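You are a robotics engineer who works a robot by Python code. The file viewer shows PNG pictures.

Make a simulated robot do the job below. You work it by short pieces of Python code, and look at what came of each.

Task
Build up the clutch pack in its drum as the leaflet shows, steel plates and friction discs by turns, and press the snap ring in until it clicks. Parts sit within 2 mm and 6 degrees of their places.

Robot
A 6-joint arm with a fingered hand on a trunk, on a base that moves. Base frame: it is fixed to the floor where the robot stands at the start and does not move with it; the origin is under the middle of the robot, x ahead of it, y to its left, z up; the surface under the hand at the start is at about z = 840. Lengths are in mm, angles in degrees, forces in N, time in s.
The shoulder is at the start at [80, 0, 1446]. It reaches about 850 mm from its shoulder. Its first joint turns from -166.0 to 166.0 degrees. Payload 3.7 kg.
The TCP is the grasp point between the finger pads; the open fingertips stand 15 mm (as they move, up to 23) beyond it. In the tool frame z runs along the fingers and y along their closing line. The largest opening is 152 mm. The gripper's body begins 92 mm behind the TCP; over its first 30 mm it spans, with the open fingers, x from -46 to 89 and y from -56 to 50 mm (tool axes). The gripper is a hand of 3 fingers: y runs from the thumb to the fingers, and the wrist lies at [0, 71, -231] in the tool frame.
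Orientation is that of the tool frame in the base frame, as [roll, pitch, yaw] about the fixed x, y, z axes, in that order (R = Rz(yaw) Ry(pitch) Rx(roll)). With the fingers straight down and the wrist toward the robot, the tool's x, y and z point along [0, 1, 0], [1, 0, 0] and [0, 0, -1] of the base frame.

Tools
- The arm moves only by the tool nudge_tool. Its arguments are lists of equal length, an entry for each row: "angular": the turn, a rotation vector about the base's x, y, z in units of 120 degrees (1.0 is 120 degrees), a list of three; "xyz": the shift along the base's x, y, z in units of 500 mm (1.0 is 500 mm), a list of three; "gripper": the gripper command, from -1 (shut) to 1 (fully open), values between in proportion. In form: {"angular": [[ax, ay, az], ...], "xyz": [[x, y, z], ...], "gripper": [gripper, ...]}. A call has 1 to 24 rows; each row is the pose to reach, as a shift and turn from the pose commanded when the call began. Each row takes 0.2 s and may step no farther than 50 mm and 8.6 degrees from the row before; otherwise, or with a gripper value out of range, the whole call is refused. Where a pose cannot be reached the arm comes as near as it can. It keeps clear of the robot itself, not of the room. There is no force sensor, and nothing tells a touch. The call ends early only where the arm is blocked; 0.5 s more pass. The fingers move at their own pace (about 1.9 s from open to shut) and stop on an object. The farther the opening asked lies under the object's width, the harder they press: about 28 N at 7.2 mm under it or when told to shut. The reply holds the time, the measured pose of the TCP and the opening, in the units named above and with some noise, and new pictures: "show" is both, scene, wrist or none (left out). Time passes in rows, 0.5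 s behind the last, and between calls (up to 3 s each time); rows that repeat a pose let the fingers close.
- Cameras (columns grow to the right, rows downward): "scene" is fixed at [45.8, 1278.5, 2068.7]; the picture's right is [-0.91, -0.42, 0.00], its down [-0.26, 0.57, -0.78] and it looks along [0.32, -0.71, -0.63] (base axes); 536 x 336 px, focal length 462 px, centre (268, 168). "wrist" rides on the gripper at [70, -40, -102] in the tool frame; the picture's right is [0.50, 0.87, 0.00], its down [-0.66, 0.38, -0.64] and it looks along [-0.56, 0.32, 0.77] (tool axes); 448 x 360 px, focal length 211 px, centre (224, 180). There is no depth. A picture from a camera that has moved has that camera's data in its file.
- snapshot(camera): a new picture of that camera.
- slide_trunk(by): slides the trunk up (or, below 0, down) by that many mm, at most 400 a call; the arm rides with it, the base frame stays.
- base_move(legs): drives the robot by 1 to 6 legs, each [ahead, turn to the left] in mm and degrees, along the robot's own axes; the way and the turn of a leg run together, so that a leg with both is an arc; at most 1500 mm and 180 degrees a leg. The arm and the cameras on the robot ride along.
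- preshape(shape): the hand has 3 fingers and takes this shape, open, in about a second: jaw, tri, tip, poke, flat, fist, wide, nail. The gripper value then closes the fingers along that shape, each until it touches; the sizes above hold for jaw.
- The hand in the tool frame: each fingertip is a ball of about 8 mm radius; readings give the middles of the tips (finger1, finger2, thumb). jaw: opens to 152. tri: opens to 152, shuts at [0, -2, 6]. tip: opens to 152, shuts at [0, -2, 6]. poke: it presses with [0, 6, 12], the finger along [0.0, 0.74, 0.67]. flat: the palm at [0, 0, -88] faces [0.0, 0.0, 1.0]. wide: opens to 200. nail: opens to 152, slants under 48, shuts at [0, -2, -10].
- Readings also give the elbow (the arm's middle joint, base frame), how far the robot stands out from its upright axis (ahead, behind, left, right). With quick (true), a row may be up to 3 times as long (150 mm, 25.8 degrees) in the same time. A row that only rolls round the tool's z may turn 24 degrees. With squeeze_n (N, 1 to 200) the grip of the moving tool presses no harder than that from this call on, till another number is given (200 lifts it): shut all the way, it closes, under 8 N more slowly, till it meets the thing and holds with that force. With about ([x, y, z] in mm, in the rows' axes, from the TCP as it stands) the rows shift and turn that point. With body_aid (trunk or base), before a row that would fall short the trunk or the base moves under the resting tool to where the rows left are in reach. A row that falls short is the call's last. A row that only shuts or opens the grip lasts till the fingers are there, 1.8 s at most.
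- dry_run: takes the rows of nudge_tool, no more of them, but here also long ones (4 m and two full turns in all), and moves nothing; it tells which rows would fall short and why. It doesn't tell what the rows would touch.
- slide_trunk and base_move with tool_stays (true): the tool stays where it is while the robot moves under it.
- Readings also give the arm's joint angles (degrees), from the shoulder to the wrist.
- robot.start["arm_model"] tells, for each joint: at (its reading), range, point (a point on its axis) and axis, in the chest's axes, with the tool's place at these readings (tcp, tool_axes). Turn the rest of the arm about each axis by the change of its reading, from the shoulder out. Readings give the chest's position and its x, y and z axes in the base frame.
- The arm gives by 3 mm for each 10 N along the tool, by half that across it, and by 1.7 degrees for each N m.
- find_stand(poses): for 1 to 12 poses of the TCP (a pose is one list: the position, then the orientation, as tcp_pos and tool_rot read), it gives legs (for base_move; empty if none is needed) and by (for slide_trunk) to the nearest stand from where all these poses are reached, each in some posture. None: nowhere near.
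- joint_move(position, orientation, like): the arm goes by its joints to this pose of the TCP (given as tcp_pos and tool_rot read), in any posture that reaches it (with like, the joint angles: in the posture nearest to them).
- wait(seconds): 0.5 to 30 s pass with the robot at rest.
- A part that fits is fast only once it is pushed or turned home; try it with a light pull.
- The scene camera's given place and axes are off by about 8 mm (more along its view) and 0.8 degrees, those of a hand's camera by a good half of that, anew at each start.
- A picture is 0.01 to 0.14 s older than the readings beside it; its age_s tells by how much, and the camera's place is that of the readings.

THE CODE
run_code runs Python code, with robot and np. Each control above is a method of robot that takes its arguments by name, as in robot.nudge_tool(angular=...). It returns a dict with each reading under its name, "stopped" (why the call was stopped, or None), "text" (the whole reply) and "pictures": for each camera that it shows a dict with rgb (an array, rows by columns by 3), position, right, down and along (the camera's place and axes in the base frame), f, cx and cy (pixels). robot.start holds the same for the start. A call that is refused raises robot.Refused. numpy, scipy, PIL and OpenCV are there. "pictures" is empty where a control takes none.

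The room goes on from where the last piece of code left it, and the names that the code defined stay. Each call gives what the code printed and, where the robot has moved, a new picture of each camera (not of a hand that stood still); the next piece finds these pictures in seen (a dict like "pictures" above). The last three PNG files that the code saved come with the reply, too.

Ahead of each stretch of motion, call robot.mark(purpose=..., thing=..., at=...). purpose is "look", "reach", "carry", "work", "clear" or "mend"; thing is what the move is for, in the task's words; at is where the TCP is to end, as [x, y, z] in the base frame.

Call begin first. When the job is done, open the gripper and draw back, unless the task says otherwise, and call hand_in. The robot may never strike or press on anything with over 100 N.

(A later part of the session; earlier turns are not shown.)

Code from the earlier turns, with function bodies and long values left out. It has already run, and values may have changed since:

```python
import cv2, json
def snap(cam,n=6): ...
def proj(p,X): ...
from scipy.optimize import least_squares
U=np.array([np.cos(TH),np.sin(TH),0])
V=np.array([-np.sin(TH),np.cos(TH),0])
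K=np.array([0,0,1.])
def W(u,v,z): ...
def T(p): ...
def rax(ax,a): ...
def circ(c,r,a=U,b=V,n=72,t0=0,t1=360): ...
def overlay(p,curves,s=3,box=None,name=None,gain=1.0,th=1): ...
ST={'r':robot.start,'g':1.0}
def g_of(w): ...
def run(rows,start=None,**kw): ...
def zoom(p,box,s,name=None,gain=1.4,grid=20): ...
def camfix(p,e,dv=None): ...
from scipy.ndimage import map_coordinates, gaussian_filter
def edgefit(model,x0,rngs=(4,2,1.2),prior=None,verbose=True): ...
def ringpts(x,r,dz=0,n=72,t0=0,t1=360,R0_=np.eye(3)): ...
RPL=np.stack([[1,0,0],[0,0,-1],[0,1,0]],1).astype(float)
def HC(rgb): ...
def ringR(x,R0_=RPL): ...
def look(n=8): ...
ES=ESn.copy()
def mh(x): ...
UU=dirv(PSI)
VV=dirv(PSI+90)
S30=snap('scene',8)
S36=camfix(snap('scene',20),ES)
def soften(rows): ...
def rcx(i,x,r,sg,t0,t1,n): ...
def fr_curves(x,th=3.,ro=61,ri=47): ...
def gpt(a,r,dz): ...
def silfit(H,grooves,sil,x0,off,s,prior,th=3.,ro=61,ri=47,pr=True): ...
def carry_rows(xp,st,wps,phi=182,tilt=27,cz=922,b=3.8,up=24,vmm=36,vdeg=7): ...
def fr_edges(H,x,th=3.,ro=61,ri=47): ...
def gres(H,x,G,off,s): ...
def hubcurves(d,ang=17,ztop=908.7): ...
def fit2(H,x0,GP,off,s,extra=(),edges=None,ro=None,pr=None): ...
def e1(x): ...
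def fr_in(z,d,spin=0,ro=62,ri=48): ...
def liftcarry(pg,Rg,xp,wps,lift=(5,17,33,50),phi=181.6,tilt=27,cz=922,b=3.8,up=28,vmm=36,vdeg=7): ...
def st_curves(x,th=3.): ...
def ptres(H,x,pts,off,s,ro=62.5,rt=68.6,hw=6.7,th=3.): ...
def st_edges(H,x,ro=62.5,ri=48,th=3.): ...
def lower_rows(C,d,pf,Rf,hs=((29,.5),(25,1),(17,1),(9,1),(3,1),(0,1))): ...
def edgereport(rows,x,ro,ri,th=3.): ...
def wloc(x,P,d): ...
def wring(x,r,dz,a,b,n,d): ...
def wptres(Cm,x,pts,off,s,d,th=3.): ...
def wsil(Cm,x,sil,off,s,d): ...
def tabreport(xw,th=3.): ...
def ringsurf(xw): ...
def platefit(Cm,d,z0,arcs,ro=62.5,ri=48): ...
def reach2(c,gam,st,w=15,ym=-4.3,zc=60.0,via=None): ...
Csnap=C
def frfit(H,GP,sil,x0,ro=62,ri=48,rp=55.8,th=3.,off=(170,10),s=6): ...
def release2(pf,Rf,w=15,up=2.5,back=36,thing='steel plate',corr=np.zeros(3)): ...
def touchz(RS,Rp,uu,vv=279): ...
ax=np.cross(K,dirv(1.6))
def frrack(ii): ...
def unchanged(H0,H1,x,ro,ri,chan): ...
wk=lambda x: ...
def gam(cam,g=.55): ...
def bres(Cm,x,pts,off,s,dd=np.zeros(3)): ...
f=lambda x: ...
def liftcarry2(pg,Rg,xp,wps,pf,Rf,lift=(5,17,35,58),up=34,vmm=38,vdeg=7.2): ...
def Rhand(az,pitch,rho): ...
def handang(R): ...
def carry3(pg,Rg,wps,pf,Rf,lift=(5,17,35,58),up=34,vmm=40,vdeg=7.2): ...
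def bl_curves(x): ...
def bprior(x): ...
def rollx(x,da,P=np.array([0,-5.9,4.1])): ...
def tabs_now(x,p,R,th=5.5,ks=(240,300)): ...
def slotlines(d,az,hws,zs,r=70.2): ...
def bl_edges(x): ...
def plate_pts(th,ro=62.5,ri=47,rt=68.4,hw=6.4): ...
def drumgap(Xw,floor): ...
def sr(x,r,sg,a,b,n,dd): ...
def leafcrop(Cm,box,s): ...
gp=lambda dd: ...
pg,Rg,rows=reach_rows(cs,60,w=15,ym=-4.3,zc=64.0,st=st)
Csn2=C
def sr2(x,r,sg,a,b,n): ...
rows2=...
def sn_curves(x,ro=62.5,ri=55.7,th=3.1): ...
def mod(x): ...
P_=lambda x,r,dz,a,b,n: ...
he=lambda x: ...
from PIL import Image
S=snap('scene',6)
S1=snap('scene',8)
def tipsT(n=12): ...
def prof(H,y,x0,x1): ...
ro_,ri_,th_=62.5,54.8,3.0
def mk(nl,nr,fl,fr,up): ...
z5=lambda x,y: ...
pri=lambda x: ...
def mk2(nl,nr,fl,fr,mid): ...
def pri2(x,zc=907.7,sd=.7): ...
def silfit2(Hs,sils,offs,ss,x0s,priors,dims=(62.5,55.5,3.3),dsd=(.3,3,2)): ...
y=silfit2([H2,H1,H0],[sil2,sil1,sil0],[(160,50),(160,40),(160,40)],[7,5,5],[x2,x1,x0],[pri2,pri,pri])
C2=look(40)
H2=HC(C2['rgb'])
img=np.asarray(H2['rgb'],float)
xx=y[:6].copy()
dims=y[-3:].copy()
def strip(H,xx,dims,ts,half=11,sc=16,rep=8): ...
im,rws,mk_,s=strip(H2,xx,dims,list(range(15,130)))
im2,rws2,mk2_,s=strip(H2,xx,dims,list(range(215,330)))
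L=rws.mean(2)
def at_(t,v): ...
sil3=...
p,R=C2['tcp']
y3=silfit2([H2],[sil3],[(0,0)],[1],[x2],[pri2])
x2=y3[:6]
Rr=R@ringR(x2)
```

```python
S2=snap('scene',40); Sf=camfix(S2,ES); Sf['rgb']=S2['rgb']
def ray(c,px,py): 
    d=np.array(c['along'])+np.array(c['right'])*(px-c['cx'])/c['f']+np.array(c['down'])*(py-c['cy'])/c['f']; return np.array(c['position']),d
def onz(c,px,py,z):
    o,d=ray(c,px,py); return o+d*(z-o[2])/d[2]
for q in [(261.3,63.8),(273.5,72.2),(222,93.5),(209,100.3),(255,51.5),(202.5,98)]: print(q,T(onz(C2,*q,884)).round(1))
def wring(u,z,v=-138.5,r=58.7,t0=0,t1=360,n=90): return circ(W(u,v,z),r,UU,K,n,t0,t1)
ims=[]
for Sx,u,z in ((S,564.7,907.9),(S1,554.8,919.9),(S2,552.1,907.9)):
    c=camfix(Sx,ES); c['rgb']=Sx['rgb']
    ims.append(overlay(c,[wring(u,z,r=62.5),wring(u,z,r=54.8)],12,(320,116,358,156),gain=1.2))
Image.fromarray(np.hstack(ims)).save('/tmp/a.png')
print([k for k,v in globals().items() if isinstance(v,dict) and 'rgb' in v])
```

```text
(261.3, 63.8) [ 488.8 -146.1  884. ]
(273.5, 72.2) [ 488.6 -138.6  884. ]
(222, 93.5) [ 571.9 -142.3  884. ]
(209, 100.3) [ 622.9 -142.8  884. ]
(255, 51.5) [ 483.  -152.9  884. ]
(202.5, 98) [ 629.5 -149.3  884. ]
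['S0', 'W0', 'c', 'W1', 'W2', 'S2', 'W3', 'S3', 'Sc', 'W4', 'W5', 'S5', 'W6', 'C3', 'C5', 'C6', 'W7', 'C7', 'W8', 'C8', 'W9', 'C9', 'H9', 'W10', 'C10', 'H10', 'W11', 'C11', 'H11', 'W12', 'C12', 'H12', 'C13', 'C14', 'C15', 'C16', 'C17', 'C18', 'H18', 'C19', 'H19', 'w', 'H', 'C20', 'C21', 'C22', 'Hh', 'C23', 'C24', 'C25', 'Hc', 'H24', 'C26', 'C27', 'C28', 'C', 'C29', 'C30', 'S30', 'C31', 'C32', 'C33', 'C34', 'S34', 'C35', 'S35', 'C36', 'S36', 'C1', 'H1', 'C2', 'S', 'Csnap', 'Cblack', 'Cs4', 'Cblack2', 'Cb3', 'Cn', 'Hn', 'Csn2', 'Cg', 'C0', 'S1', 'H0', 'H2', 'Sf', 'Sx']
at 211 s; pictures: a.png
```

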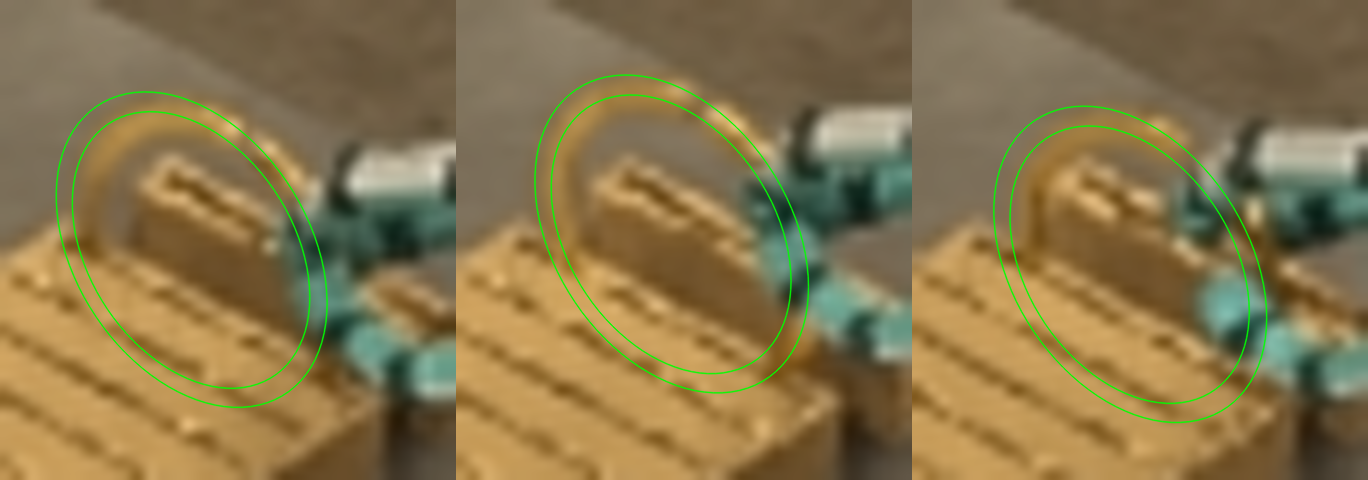

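```python
def sc_(Sx): c=camfix(Sx,ES); c['rgb']=Sx['rgb']; return c
def ridge(Sx,u,z,ts,v=-138.5):
    c=sc_(Sx); img=np.asarray(c['rgb'],float); g=img[...,0]-img[...,2]; out=[]
    for t in ts:
        P=proj(c,wring(u,z,v,58.7,t-2,t+2,3)); tt=P[2]-P[0]; tt/=np.linalg.norm(tt); n=np.array([tt[1],-tt[0]]); s=np.arange(-3,3.01,.05)
        Q=P[1]+s[:,None]*n; pr=map_coordinates(g,[Q[:,1]-.5,Q[:,0]-.5],order=3); w=np.clip(pr-(pr.max()*.6+pr.min()*.4),0,None)
        out.append(P[1]+n*(s*w).sum()/w.sum())
    return c,np.array(out)
def fitsc(Sx,u,z,ts,fixz=None):
    for it in range(3):
        c,Q=ridge(Sx,u,z,ts)
        def f(x):
            P=proj(c,wring(x[0],x[1],r=58.7,t0=-20,t1=170,n=800)); r=[]
            for q in Q:
                i=np.clip(np.linalg.norm(P-q,axis=1).argmin(),1,798); t=P[i+1]-P[i-1]; t/=np.linalg.norm(t); d=q-P[i]; r.append(t[0]*d[1]-t[1]*d[0])
            return np.r_[r,(x[1]-fixz)*3 if fixz else 0]
        s_=least_squares(f,[u,z],diff_step=1e-4); u,z=s_.x
    return u,z,s_.fun.std()
ims=[]
for nm,Sx,u,z in (('S30',S30,553,908),('S36',S36,553,908),('S',S,557,908),('S1',S1,552,920),('S2',S2,541,908)):
    ts=np.arange(22,86,4) if nm!='S2' else np.r_[np.arange(50,86,3)]
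    r_=fitsc(Sx,u,z,ts); print(nm,np.round(r_,2))
    ims.append(overlay(sc_(Sx),[wring(*r_[:2],r=62.5),wring(*r_[:2],r=54.8)],12,(320,116,358,156),gain=1.2))
ims.append(overlay(sc_(S2),[],12,(320,116,358,156),gain=1.2))
Image.fromarray(np.vstack([np.hstack(ims[:3]),np.hstack(ims[3:])])).save('/tmp/a.png')
```

```text
S30 [5.4113e+02 9.1102e+02 2.9000e-01]
S36 [5.4919e+02 9.0454e+02 2.0000e-01]
S [5.522e+02 9.071e+02 4.000e-02]
S1 [5.4853e+02 9.1895e+02 4.0000e-02]
S2 [5.3733e+02 9.0952e+02 2.0000e-02]
at 211 s; pictures: a.png
```

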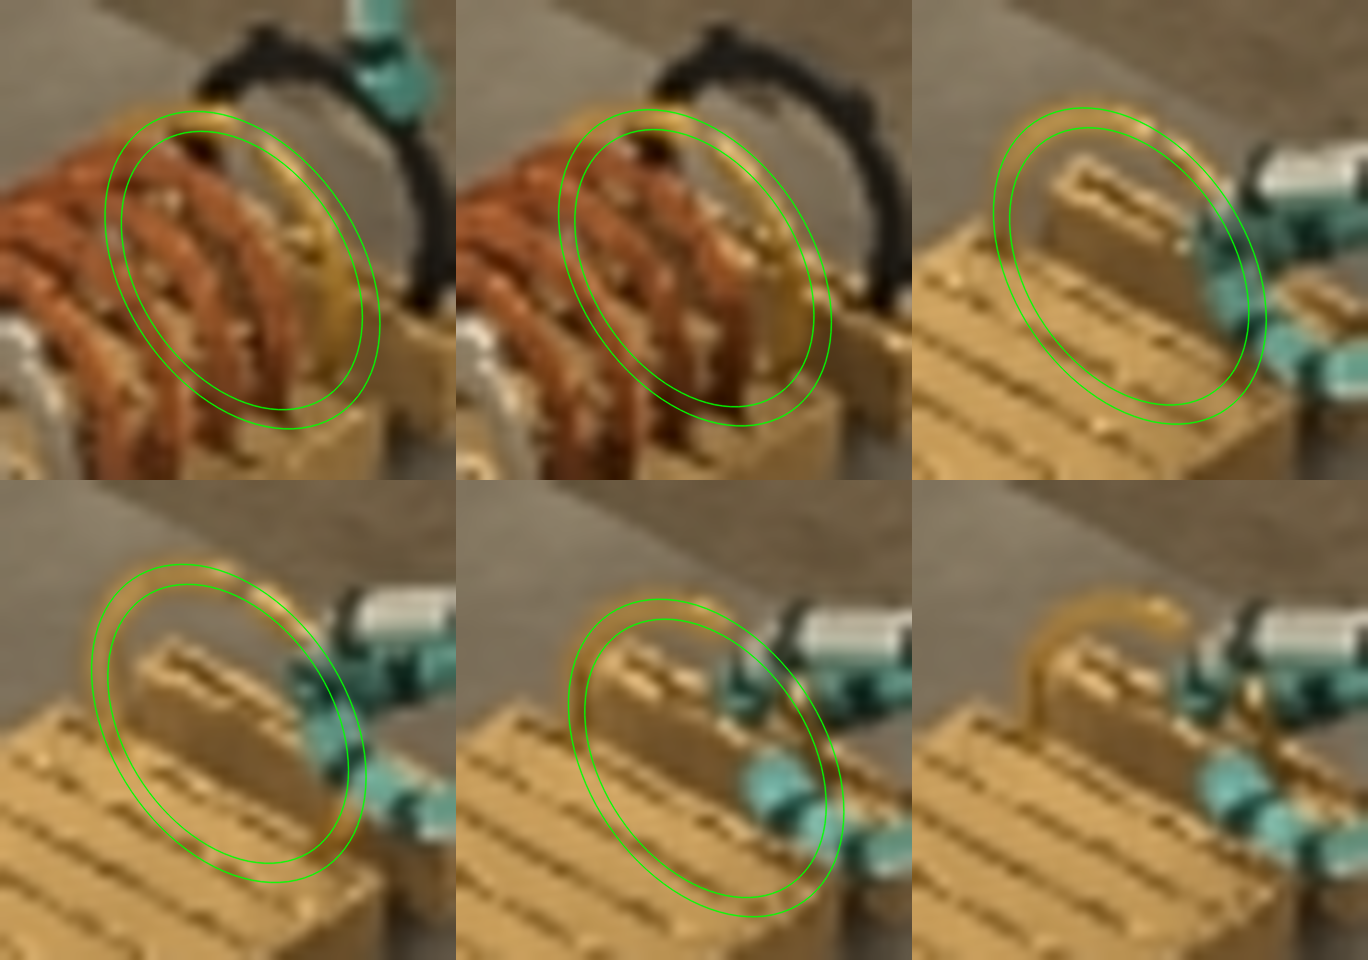

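```python
c=sc_(S2); p,R=C2['tcp']; pc=ST['cmd'][0]+V*2.2
tp=np.array([[13.2,7.8,5.9],[-13.2,7.8,5.9],[0,-15.9,5.9]])
cur_=[(circ(p+R@t_,8,np.array(c['right']),np.array(c['down']),40),(255,0,0)) for t_ in tp]
a=overlay(c,cur_+[wring(538,908.5,r=62.5),wring(538,908.5,r=54.8)],20,(326,118,360,152),gain=1.3)
b=overlay(c,[],20,(326,118,360,152),gain=1.3)
Image.fromarray(np.hstack([a,b])).save('/tmp/a.png')
print([proj(c,p+R@t_).round(1) for t_ in tp])
# slot ends
a=overlay(c,[np.array([W(488.7,-146,884),W(488.6,-138.6,884)]),np.array([W(483,-152.9,884),W(629.5,-149.3,884)])],12,(300,110,370,170),gain=1.2)
Image.fromarray(a).save('/tmp/b.png')
```

```text
[array([345.7, 139.7]), array([343.8, 134. ]), array([348.2, 134.6])]
at 211 s; pictures: a.png, b.png
```

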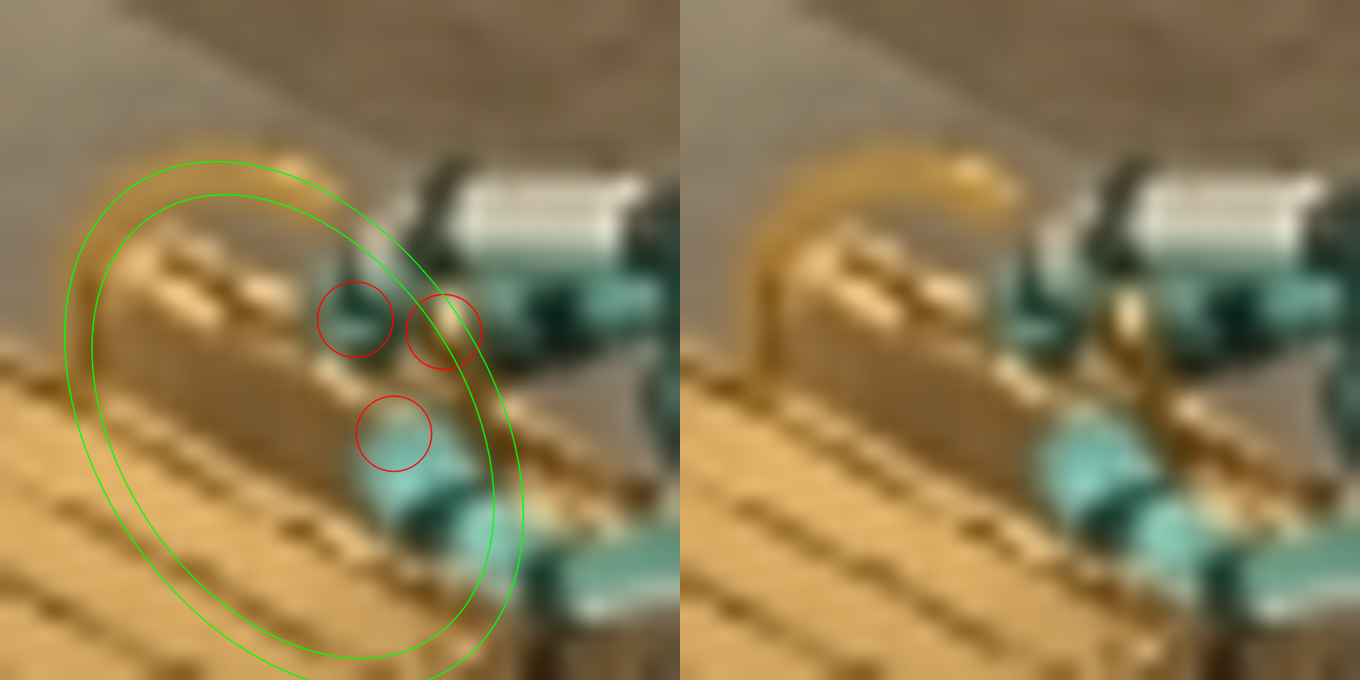

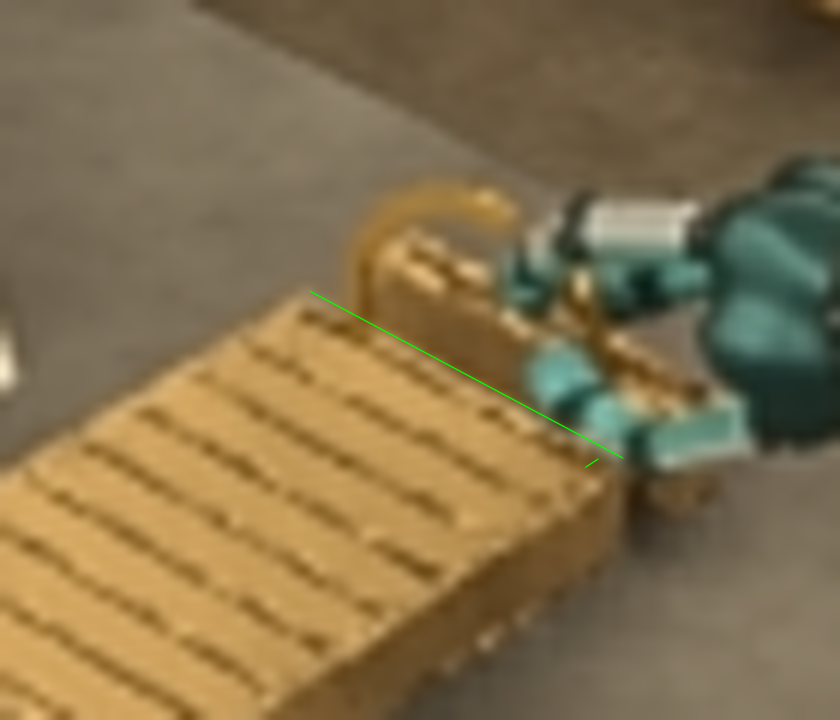

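```python
def pri_u(u0,zsd=1.5):
    def f(x):
        c=T(p+R@np.array(x[:3])+R@ringR(x)[:,2]*1.5); return [x[5]/.01,(c[2]-907.7)/zsd,(c[0]-u0)/.1]
    return f
for u0 in (555,552,549,546.5,543,540):
    y_=silfit2([H2],[sil3],[(0,0)],[1],[x2],[pri_u(u0)],dsd=(.1,3,2)); x_=y_[:6]; Rr=R@ringR(x_); print('   ->',T(p+R@x_[:3]+Rr[:,2]*1.5).round(1),'normal',T(Rr[:,2]).round(3))
# the earlier views of the ring at its first place
for nm in ('Cn','Csn2','Cg','Csnap'):
    print(nm,T(globals()[nm]['tcp'][0]).round(1) if 'tcp' in globals()[nm] else None)
ims=[zoom(globals()[nm],(0,0,448,360),1.5,gain=1.2,grid=0) for nm in ('Cn','Csn2','Cg','Csnap')]
Image.fromarray(np.vstack([np.hstack(ims[:2]),np.hstack(ims[2:])])).save('/tmp/a.png')
```

```text
[ 5.92 -5.73 61.48  0.64 -1.04  0.  ] sd [0.43 0.13 0.26 0.16 0.26 0.01]
dims [62.51 54.82  3.38] [0.1  0.36 0.14] rms 0.21
   -> [ 555.  -138.5  908.7] normal [-0.008  1.     0.009]
[ 8.09 -6.36 59.27  0.58 -0.63 -0.  ] sd [0.4  0.14 0.24 0.16 0.25 0.01]
dims [62.5  54.8   3.26] [0.1  0.36 0.14] rms 0.2
   -> [ 552.  -139.2  908. ] normal [-0.012  1.     0.004]
[10.28 -7.   57.07  0.52 -0.22 -0.  ] sd [0.39 0.15 0.23 0.17 0.24 0.01]
dims [62.49 54.82  3.15] [0.1  0.36 0.14] rms 0.22
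   -> [ 549.  -139.9  907.2] normal [-0.017  1.    -0.002]
[12.11 -7.54 55.23  0.47  0.11  0.  ] sd [0.39 0.15 0.24 0.18 0.25 0.01]
dims [62.48 54.86  3.07] [0.1  0.36 0.13] rms 0.25
   -> [ 546.5 -140.5  906.5] normal [-0.02   1.    -0.007]
[14.72 -8.33 52.69  0.43  0.59  0.  ] sd [0.35 0.15 0.21 0.18 0.23 0.01]
dims [62.48 54.95  2.95] [0.1  0.36 0.13] rms 0.31
   -> [ 543.  -141.4  905.6] normal [-0.025  1.    -0.013]
[16.94 -9.02 50.5   0.39  0.97 -0.  ] sd [0.33 0.16 0.2  0.18 0.23 0.01]
dims [62.48 55.05  2.86] [0.1  0.36 0.13] rms 0.37
   -> [ 540.  -142.2  904.7] normal [-0.029  0.999 -0.019]
Cn [484.6 280.8 979.5]
Csn2 [ 484.9 -140.5  950.3]
Cg None
Csnap [480.8 -47.9 938.7]
at 211 s; pictures: a.png
```

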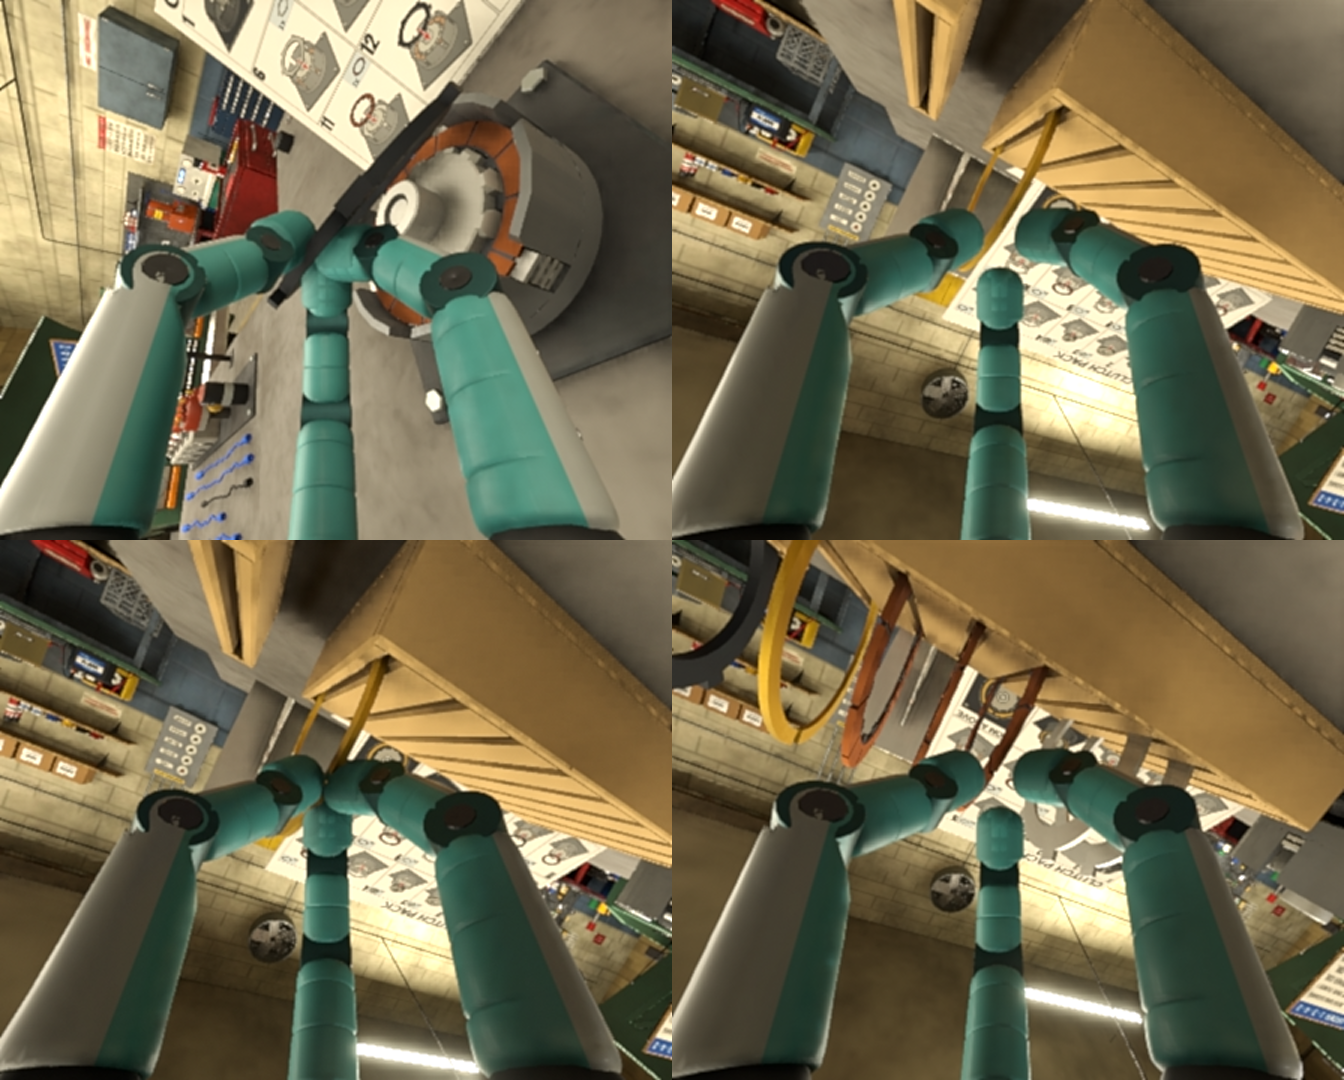

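```python
c0=pg+Rg@np.array([0,-4.8,64]); print('first place',T(c0))
def ring4(u,v,z,lean=0,yaw=0,ro=62.5,ri=54.8,th=3.05):
    Rr=rax(K,yaw)@rax(UU,lean); a=Rr@UU; b=Rr@K; n=Rr@VV
    return [(circ(W(u,v,z)+n*s*th/2,r,a,b,180),col) for s,col in((-1,(0,255,0)),(1,(0,160,255))) for r in (ro,ri)]
u0,v0,z0=T(c0)
a=overlay(Csnap,ring4(u0,v0,z0),5,(40,0,170,150),gain=1.1)
b=overlay(Csn2,ring4(u0,v0,z0),5,(160,55,290,205),gain=1.1)
Image.fromarray(np.hstack([a,b])).save('/tmp/a.png')
ims=[overlay(sc_(Sx),cv,14,(322,118,354,152),gain=1.2) for Sx,cv in ((S36,[]),(S36,[wring(u0,z0,v0,62.5),wring(u0,z0,v0,54.8)]),(S,[wring(u0,z0,v0,62.5),wring(u0,z0,v0,54.8)]))]
Image.fromarray(np.hstack(ims)).save('/tmp/b.png')
```

```text
first place [ 559.21515411 -141.10623267  907.7       ]
at 211 s; pictures: a.png, b.png
```

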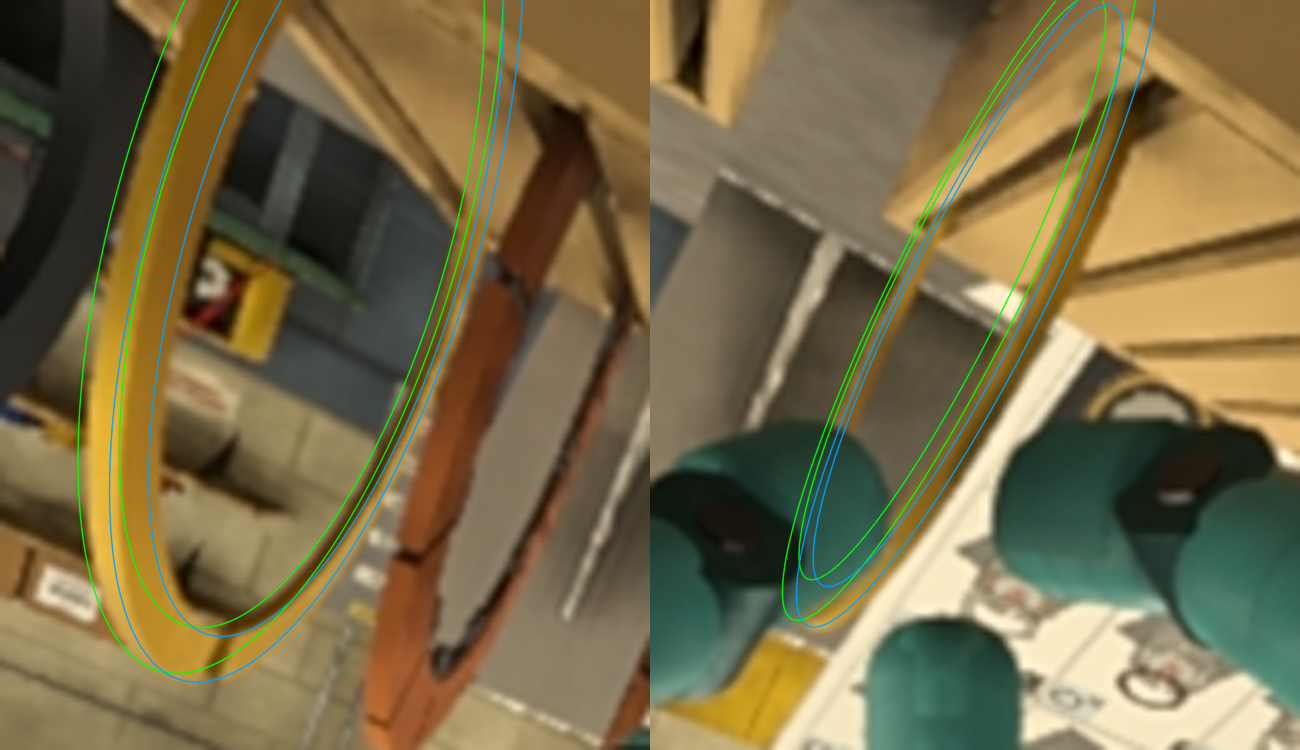

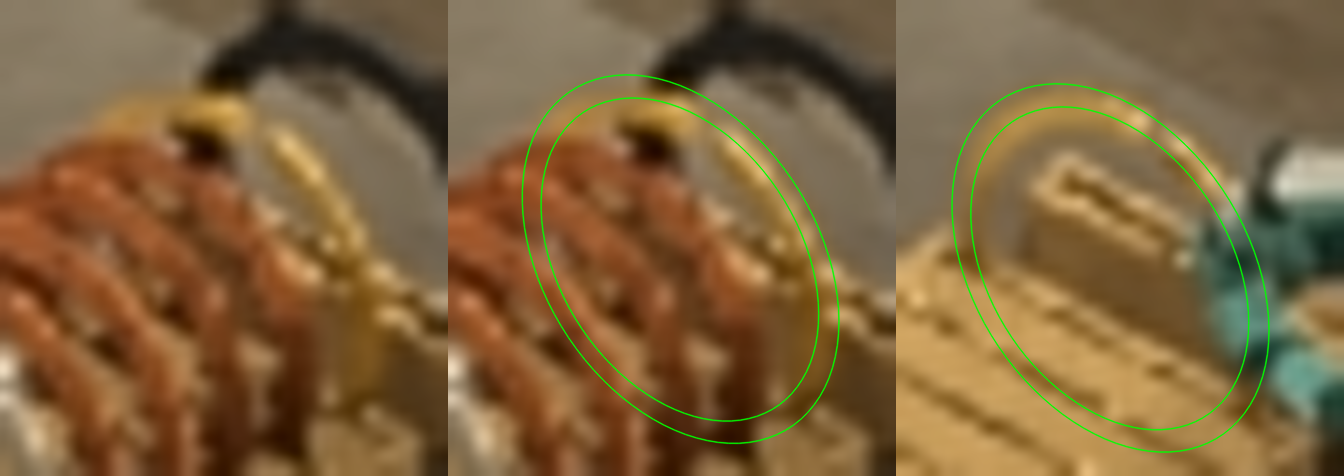

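```python
SC=camfix(S2,ES)
def sc_(Sx): c=dict(SC); c['rgb']=Sx['rgb']; return c
ims=[overlay(sc_(Sx),cv,14,(322,118,354,152),gain=1.2) for Sx,cv in ((S36,[wring(u0,z0,v0,62.5),wring(u0,z0,v0,54.8)]),(S,[wring(u0,z0,v0,62.5),wring(u0,z0,v0,54.8)]),(S2,[wring(546.5,906.5,-140.5,62.5),wring(546.5,906.5,-140.5,54.8)]))]
Image.fromarray(np.hstack(ims)).save('/tmp/b.png')
# sub-pixel shift between S36 (first place), S (pinched), S1 (lifted), S2 (now) from the arcs both show
def fitshift(Sx,u,z,v,ts):
    sh=np.zeros(2)
    c,Q=ridge(Sx,u,z,ts,v)
    P=proj(c,wring(u,z,v,r=58.7,t0=-30,t1=200,n=800)); A=[];b=[]
    for q in Q:
        i=np.clip(np.linalg.norm(P-q,axis=1).argmin(),1,798); t=P[i+1]-P[i-1]; t/=np.linalg.norm(t); n=np.array([t[1],-t[0]]); A.append(n); b.append(n@(q-P[i]))
    A=np.array(A); b=np.array(b); sh=np.linalg.lstsq(A,b,rcond=None)[0]; return sh.round(2),(b-A@sh).std().round(2),b.round(1)
print('S36',fitshift(S36,u0,z0,v0,np.r_[52,56,60,76,80,84,102,106,110,114,118,122]))
print('S',fitshift(S,u0,z0,v0,np.r_[np.arange(10,86,6),104,108,112]))
print('S1',fitshift(S1,555,920,-139,np.r_[np.arange(10,84,6),100,104,108]))
print('S2',fitshift(S2,546.5,906.5,-140.5,np.r_[np.arange(46,104,5)]))
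```

```text
S36 (array([1.52, 1.26]), np.float64(0.11), array([-1.6, -1.6, -1.6, -0.9, -0.7, -0.5, -0.2,  0.1,  0.2,  0.2,  0.2,
        0.2]))
S (array([0.87, 1.  ]), np.float64(0.08), array([-1.2, -1.2, -1.2, -1.2, -1.3, -1.3, -1.2, -1.2, -1.2, -1.1, -1. ,
       -0.9, -0.7, -0.2, -0. ,  0. ]))
S1 (array([1.06, 0.89]), np.float64(0.07), array([-1.3, -1.3, -1.3, -1.3, -1.3, -1.3, -1.2, -1.2, -1.1, -1. , -0.9,
       -0.7, -0.5, -0.1,  0.1,  0.1]))
S2 (array([1.47, 0.67]), np.float64(0.1), array([-1.3, -1.2, -1. , -0.7, -0.6, -0.4, -0.3, -0.1,  0. ,  0.1,  0.1,
        0.1]))
at 211 s; pictures: b.png
```

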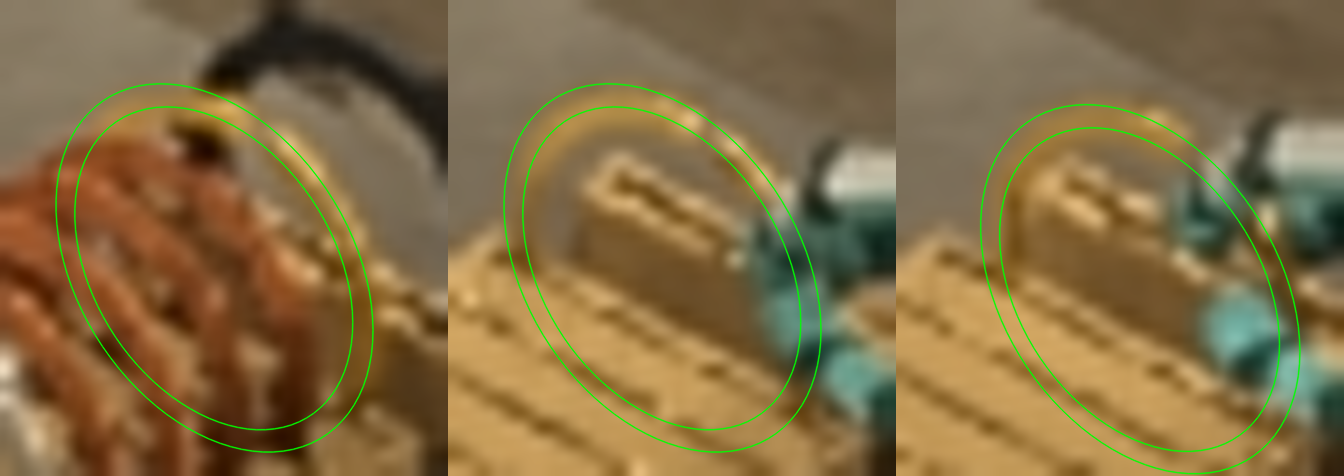

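```python
pc,Rc_=ST['cmd']
pg=pc+Rg@np.array([10,-1.5,-6.9])
print(T(pg))
robot.mark(purpose='mend',thing='snap ring',at=pg.tolist())
r=run([(pg,Rg,g_of(15)),(pg,Rg,g_of(15)),(pg,Rg,-1)],start=ST['cmd'])
print(ST['r']['fingertips'])
C3_=look(16); H3=HC(C3_['rgb'])
zoom(C3_,(160,50,290,220),6,'/tmp/a.png',gain=1.3,grid=10);
```

```text
[ 492.74770041 -139.66154964  938.48974596]
t 212.1 stopped None uvz [ 492.2 -137.5  938.7] rot [-180.0, 59.7, 159.1] w 1.0 q [107.4, 2.7, 0.0, 99.6, -19.9, -37.3, -89.5] chest [3.6, 5.3, 1372.5]
[[5.5, 3.2, 6.0], [-5.8, 3.9, 5.0], [0.9, -10.4, 6.8]]
at 212 s; pictures: scene, wrist, a.png
```

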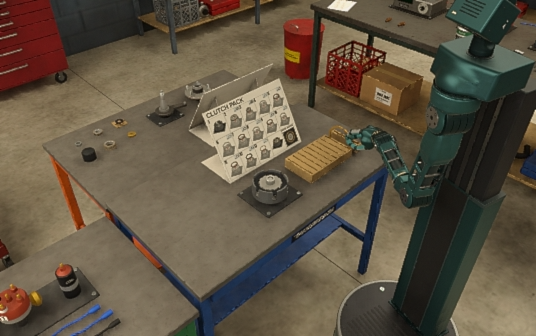

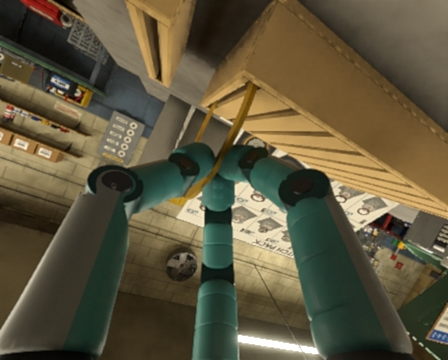

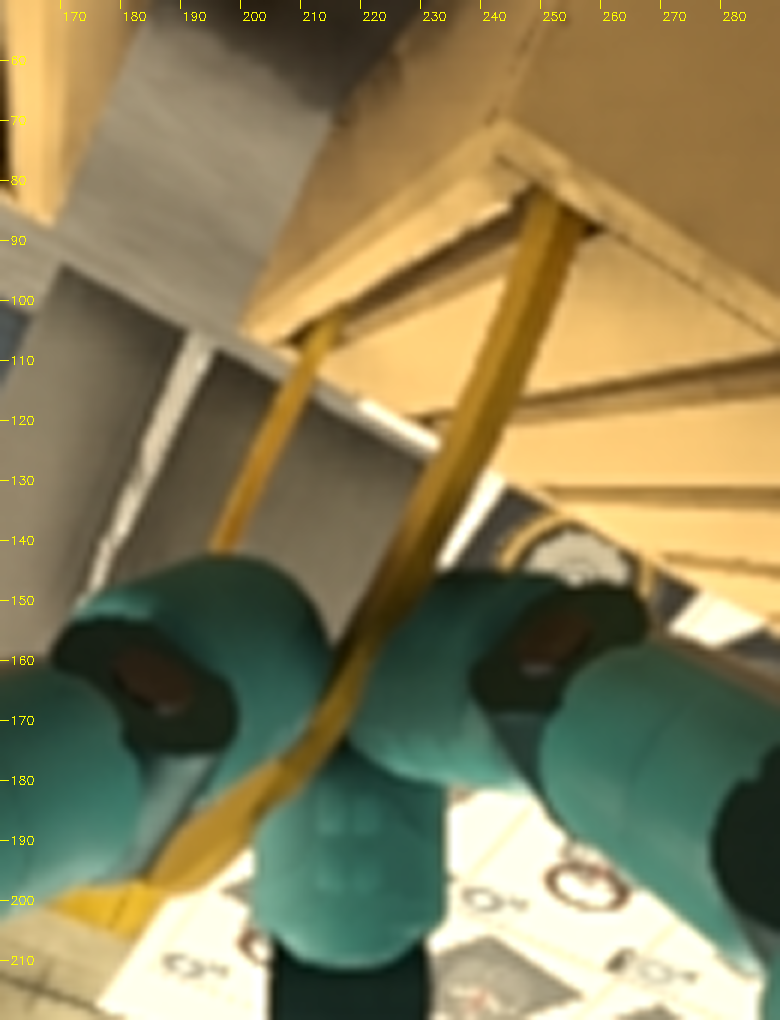

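```python
rows3=[(pg+K*h+U*du,Rg,-1) for h,du in ((5,1),(16,2),(28,2))]
robot.mark(purpose='carry',thing='snap ring',at=rows2[-1][0].tolist())
r=run(rows3,start=ST['cmd'])
print(ST['r']['fingertips'])
C4_=look(24); H4=HC(C4_['rgb'])
a=zoom(C3_,(160,30,290,220),5,gain=1.3,grid=10); b=zoom(C4_,(160,30,290,220),5,gain=1.3,grid=10)
Image.fromarray(np.hstack([a,b])).save('/tmp/a.png')
```

```text
t 213.2 stopped None uvz [ 494.2 -136.8  967.5] rot [-180.0, 59.6, 159.4] w 1.4 q [107.4, 3.6, 0.0, 104.8, -17.6, -43.1, -92.5] chest [3.6, 5.3, 1372.5]
[[5.2, 2.6, 5.2], [-4.5, 4.1, 4.4], [0.1, -10.1, 6.4]]
at 213 s; pictures: scene, wrist, a.png
```

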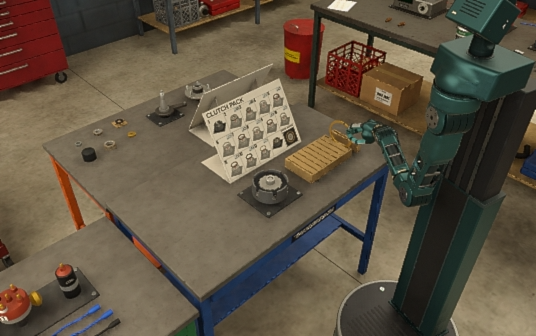

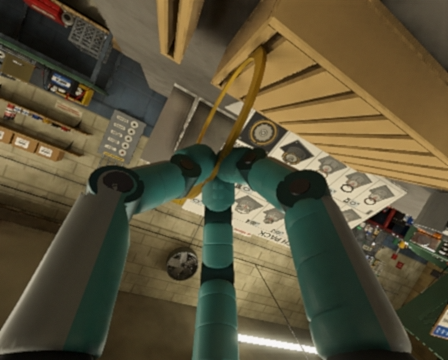

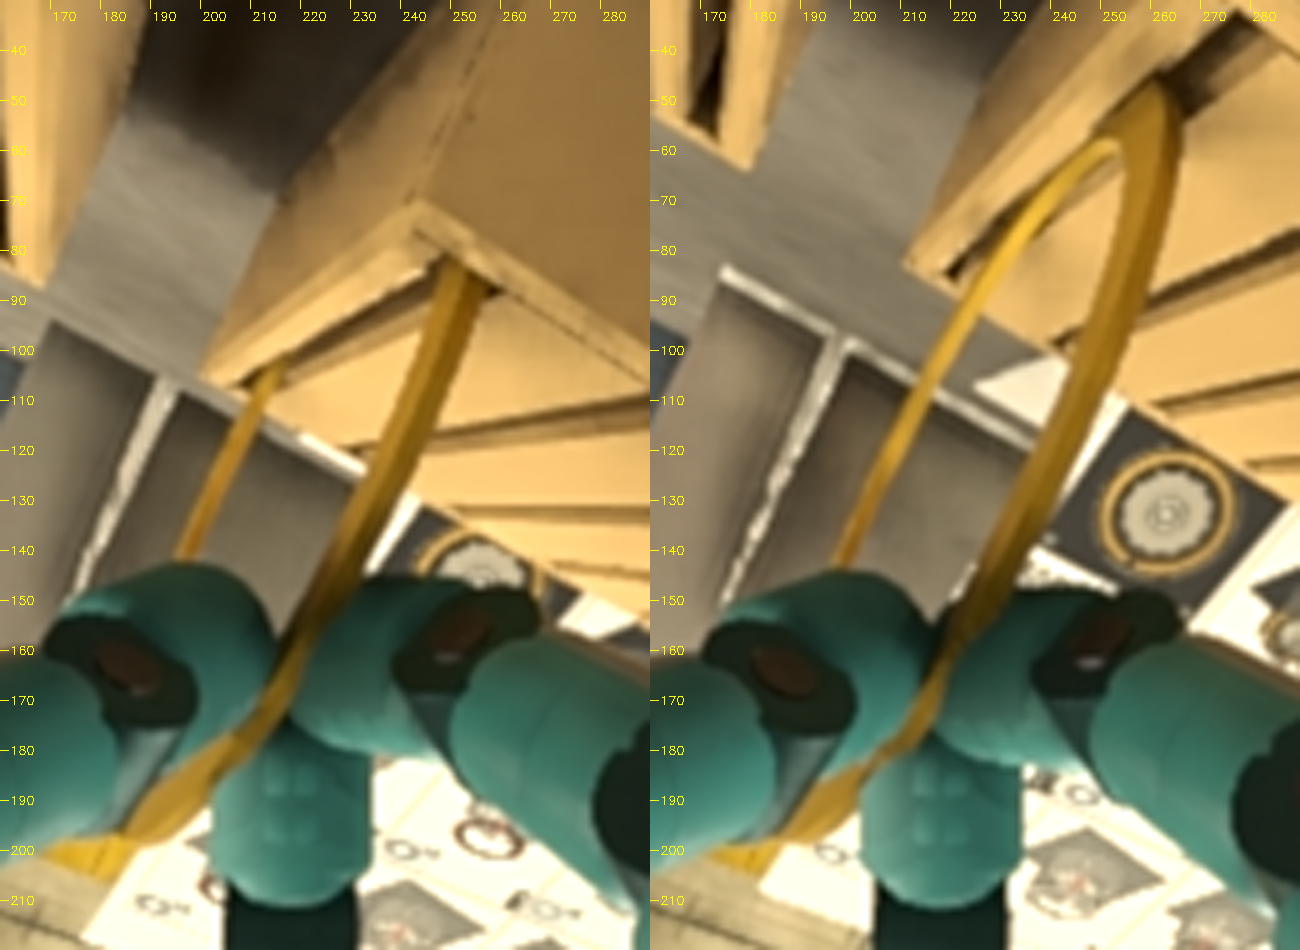

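```python
zoom(C4_,(175,35,280,205),7,'/tmp/b.png',gain=1.3,grid=10)
def snmodel(H,ro=62.5,ri=54.9,th=3.05,near=(20,78),far=(232,330),mid=True,extra=()):
    def m(x):
        out=[(H,ringpts(x,ri,0,20,*near,R0_=RPL)),(H,ringpts(x,ro,th,20,*near,R0_=RPL)),
             (H,ringpts(x,ro,0,20,*far,R0_=RPL)),(H,ringpts(x,ri,th,20,*far,R0_=RPL))]
        if mid: out.append((H,ringpts(x,ro,0,14,*near,R0_=RPL)))
        for rr,dz,t0,t1,n in extra: out.append((H,ringpts(x,rr,dz,n,t0,t1,R0_=RPL)))
        return out
    return m
x4=[5.3,-5.3,63.6,.73,.9,0]
overlay(H4,sn_curves(x4,62.5,54.9,3.05),7,(175,35,280,205),'/tmp/a.png',gain=1.2);
```

```text
at 213 s; pictures: b.png, a.png
```

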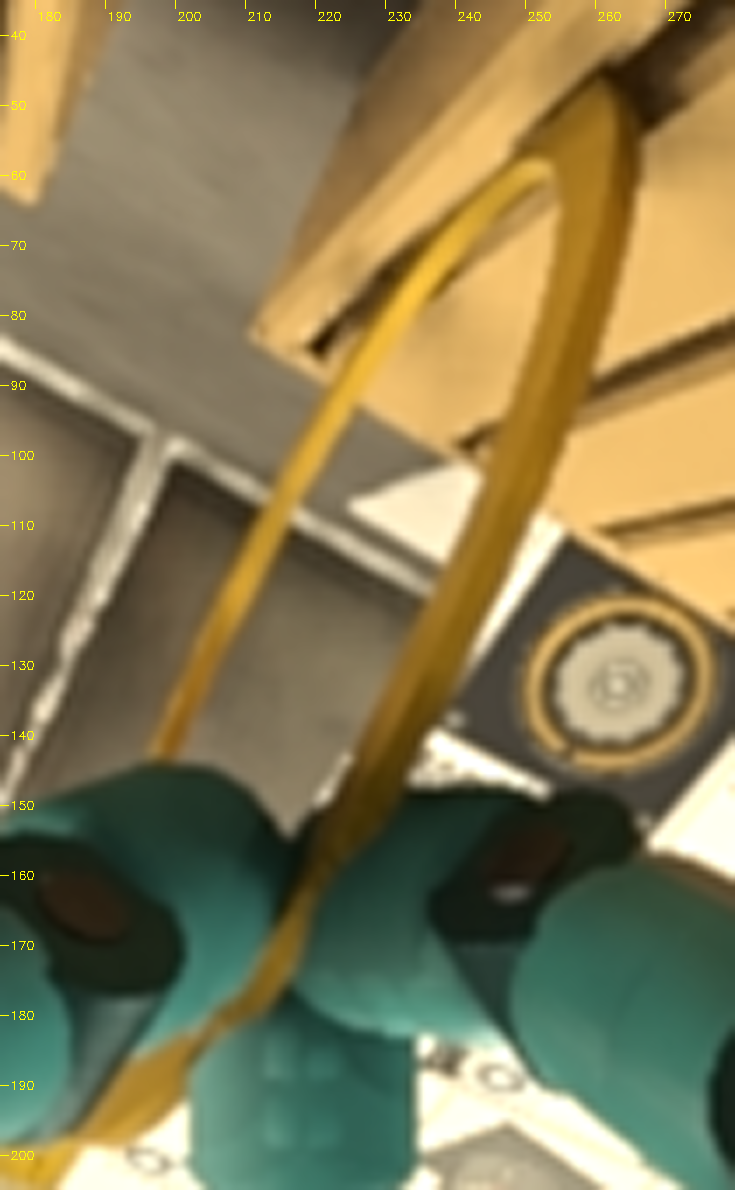

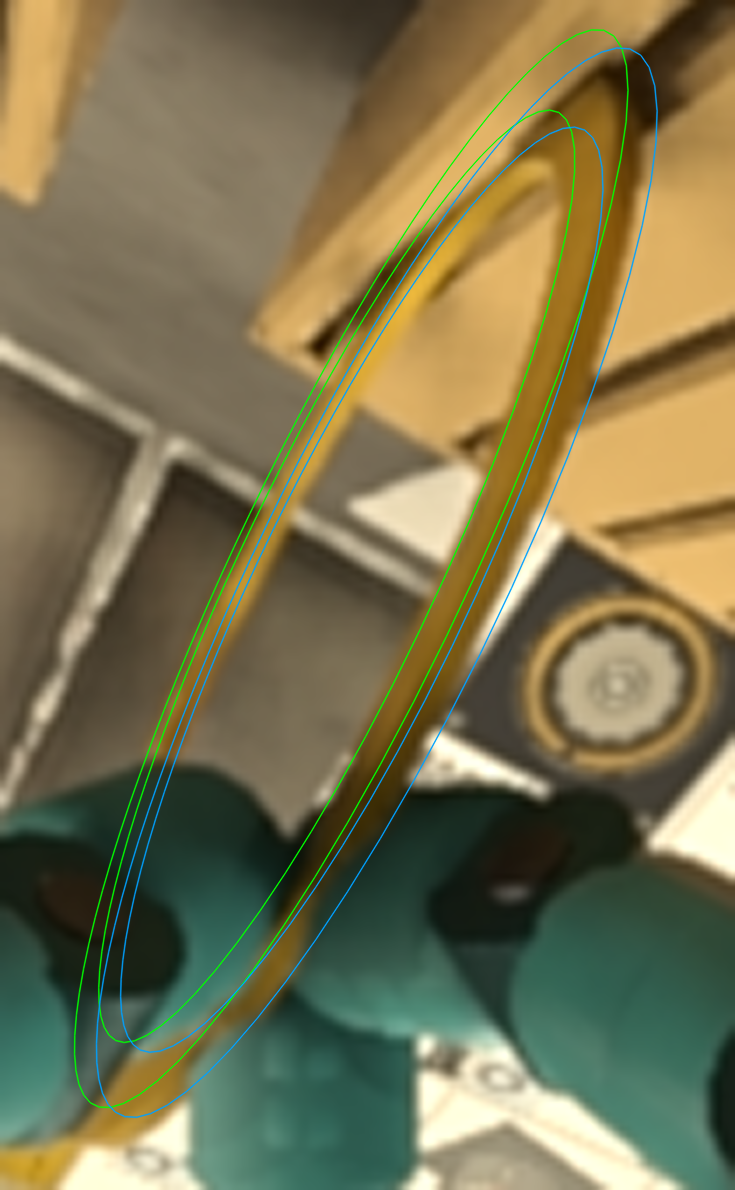

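```python
sil4=[(ri_,0,-30,95,*q) for q in [(557,200),(548,290),(521,385),(486,480),(447,565),(418,625),(380,700)]]+\
     [(ro_,th_,-30,95,*q) for q in [(641,170),(626,270),(594,380),(556,470),(517,560),(470,655),(430,730)]]+\
     [(ro_,0,200,360,*q) for q in [(152,745),(190,650),(228,575),(280,465),(320,390)]]+\
     [(ri_,th_,200,385,*q) for q in [(178,755),(218,665),(256,590),(306,480),(372,370),(450,262),(505,200),(535,180)]]+\
     [(ro_,th_,95,170,*q) for q in [(180,1108),(140,1135)]]+[(ri_,0,-60,30,*q) for q in [(535,157)]]
y4=silfit2([H4],[sil4],[(175,35)],[7],[[2,-5,63.6,-.5,.9,0]],[pri],dims=(62.5,54.9,3.05),dsd=(.1,.5,.2)); x4=y4[:6]
print('outer edge z',(x4[2]-np.sqrt(62.5**2-x4[0]**2)).round(1))
x4b=edgefit(snmodel(H4,near=(5,70),far=(235,340),extra=[(62.5,3.05,112,135,6)]),x4,rngs=(1.5,1.2,1),prior=pri)
overlay(H4,sn_curves(x4b,62.5,54.9,3.05),7,(175,35,280,205),'/tmp/a.png',gain=1.2);
p,R=C4_['tcp']
for x in (x4,x4b): print(T(p+R@x[:3]).round(1), T(R@ringR(x)[:,2]).round(3))
S4=snap('scene',24); print('S4',fitshift(S4,548,932,-140.5,np.r_[np.arange(0,100,6)]))
zoom(sc_(S4),(320,112,364,156),16,'/tmp/b.png',gain=1.2,grid=10);
```

```text
[ 1.74 -4.94 62.4  -0.09  0.23  0.  ] sd [0.41 0.27 1.09 0.18 0.18 0.01]
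dims [62.51 54.71  3.  ] [0.1  0.38 0.15] rms 0.34
outer edge z -0.1
fit [ 1.87 -4.92 61.53 -0.49  0.35  0.  ] sd [0.14 0.1  0.27 0.06 0.09 0.01] n [20, 20, 10, 21, 15, 7] mad 0.14
[ 547.3 -139.9  934.3] [-0.033  0.999 -0.003]
[ 546.5 -139.9  934.6] [-0.04   0.999 -0.001]
S4 (array([1.47, 0.54]), np.float64(0.06), array([-1.5, -1.5, -1.5, -1.5, -1.5, -1.5, -1.4, -1.3, -1.1, -1. , -0.8,
       -0.6, -0.4, -0.2,  0. ,  0.3,  0.4]))
at 213 s; pictures: a.png, b.png
```

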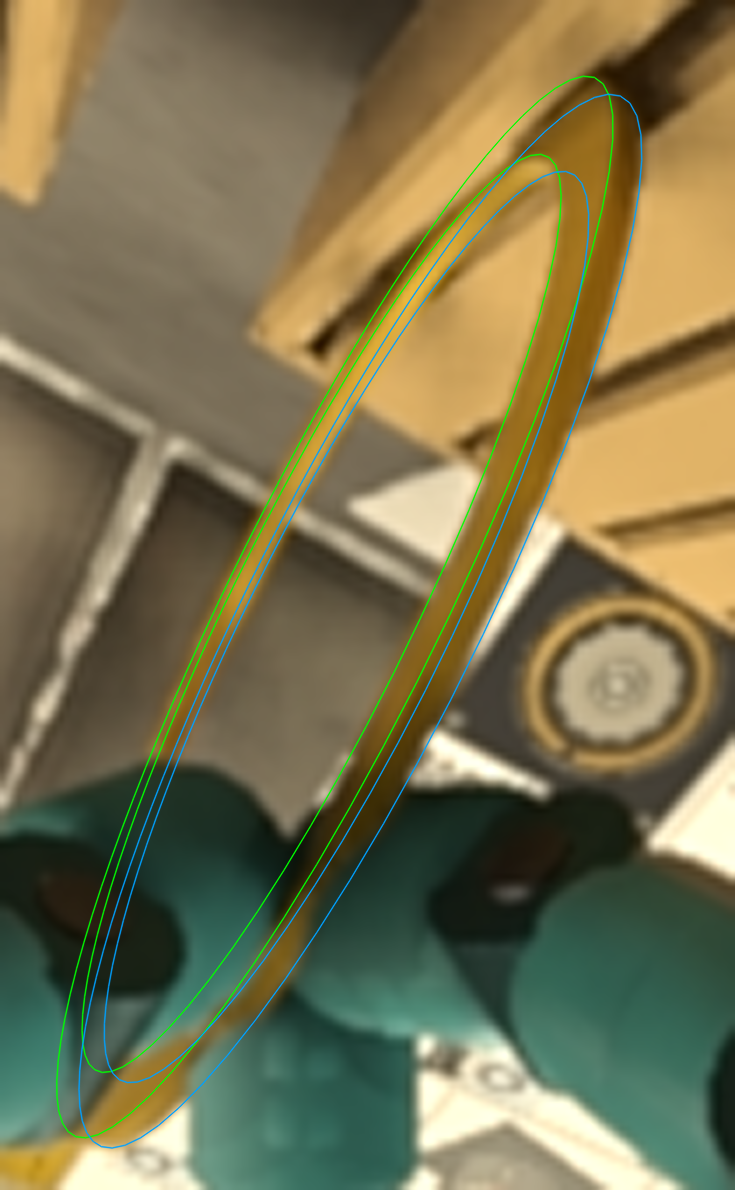

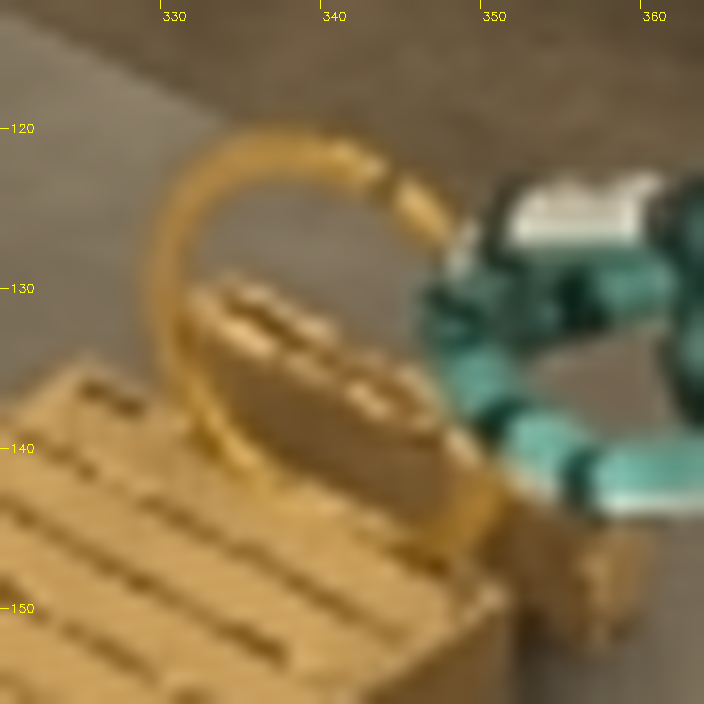

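```python
xs=np.array([1.8,-4.9,62.0,-.3,.3,0])
print(globals().get('wps'))
for r_ in rows2: print(T(r_[0]).round(0), np.round(handang(r_[1]),1))
```

```text
[((503, -197, 1055), (0, 32, 8)), ((492, -165, 1082), (-3, 35, 32)), ((484, -90, 1076), (-6, 36, 55)), ((482, 60, 1045), (-4, 30, 75)), ((483, 200, 1010), (2, 19, 86))]
[ 504. -138.  945.] [ 1.6 30.  -0. ]
[ 504. -138.  957.] [ 1.6 30.  -0. ]
[ 504. -138.  975.] [ 1.6 30.  -0. ]
[ 504. -138.  996.] [ 1.6 30.  -0. ]
[ 502. -114. 1004.] [ 0.5 30.   3.5]
[ 501.  -77. 1009.] [-0.5 29.8 10.8]
[ 500.  -42. 1011.] [-1.2 29.5 18.4]
[ 498.   -8. 1012.] [-1.8 29.1 26. ]
[ 497.   22. 1012.] [-2.1 28.2 33.3]
[ 495.   49. 1011.] [-2.  27.1 40.6]
[ 493.   75. 1010.] [-1.8 26.1 47.7]
[ 491.  101. 1009.] [-1.5 25.  54.8]
[ 489.  129. 1008.] [-1.  24.  61.9]
[ 487.  159. 1006.] [-0.3 21.9 68.5]
[ 485.  191. 1003.] [ 0.7 19.9 75.2]
[483. 224. 998.] [ 2.  18.1 81.8]
[480. 260. 984.] [ 3.7 16.  86.7]
[478. 274. 976.] [ 4.5 15.2 88.5]
[477. 279. 973.] [ 4.7 15.  89.1]
at 213 s; pictures: none, as the robot has not moved
```

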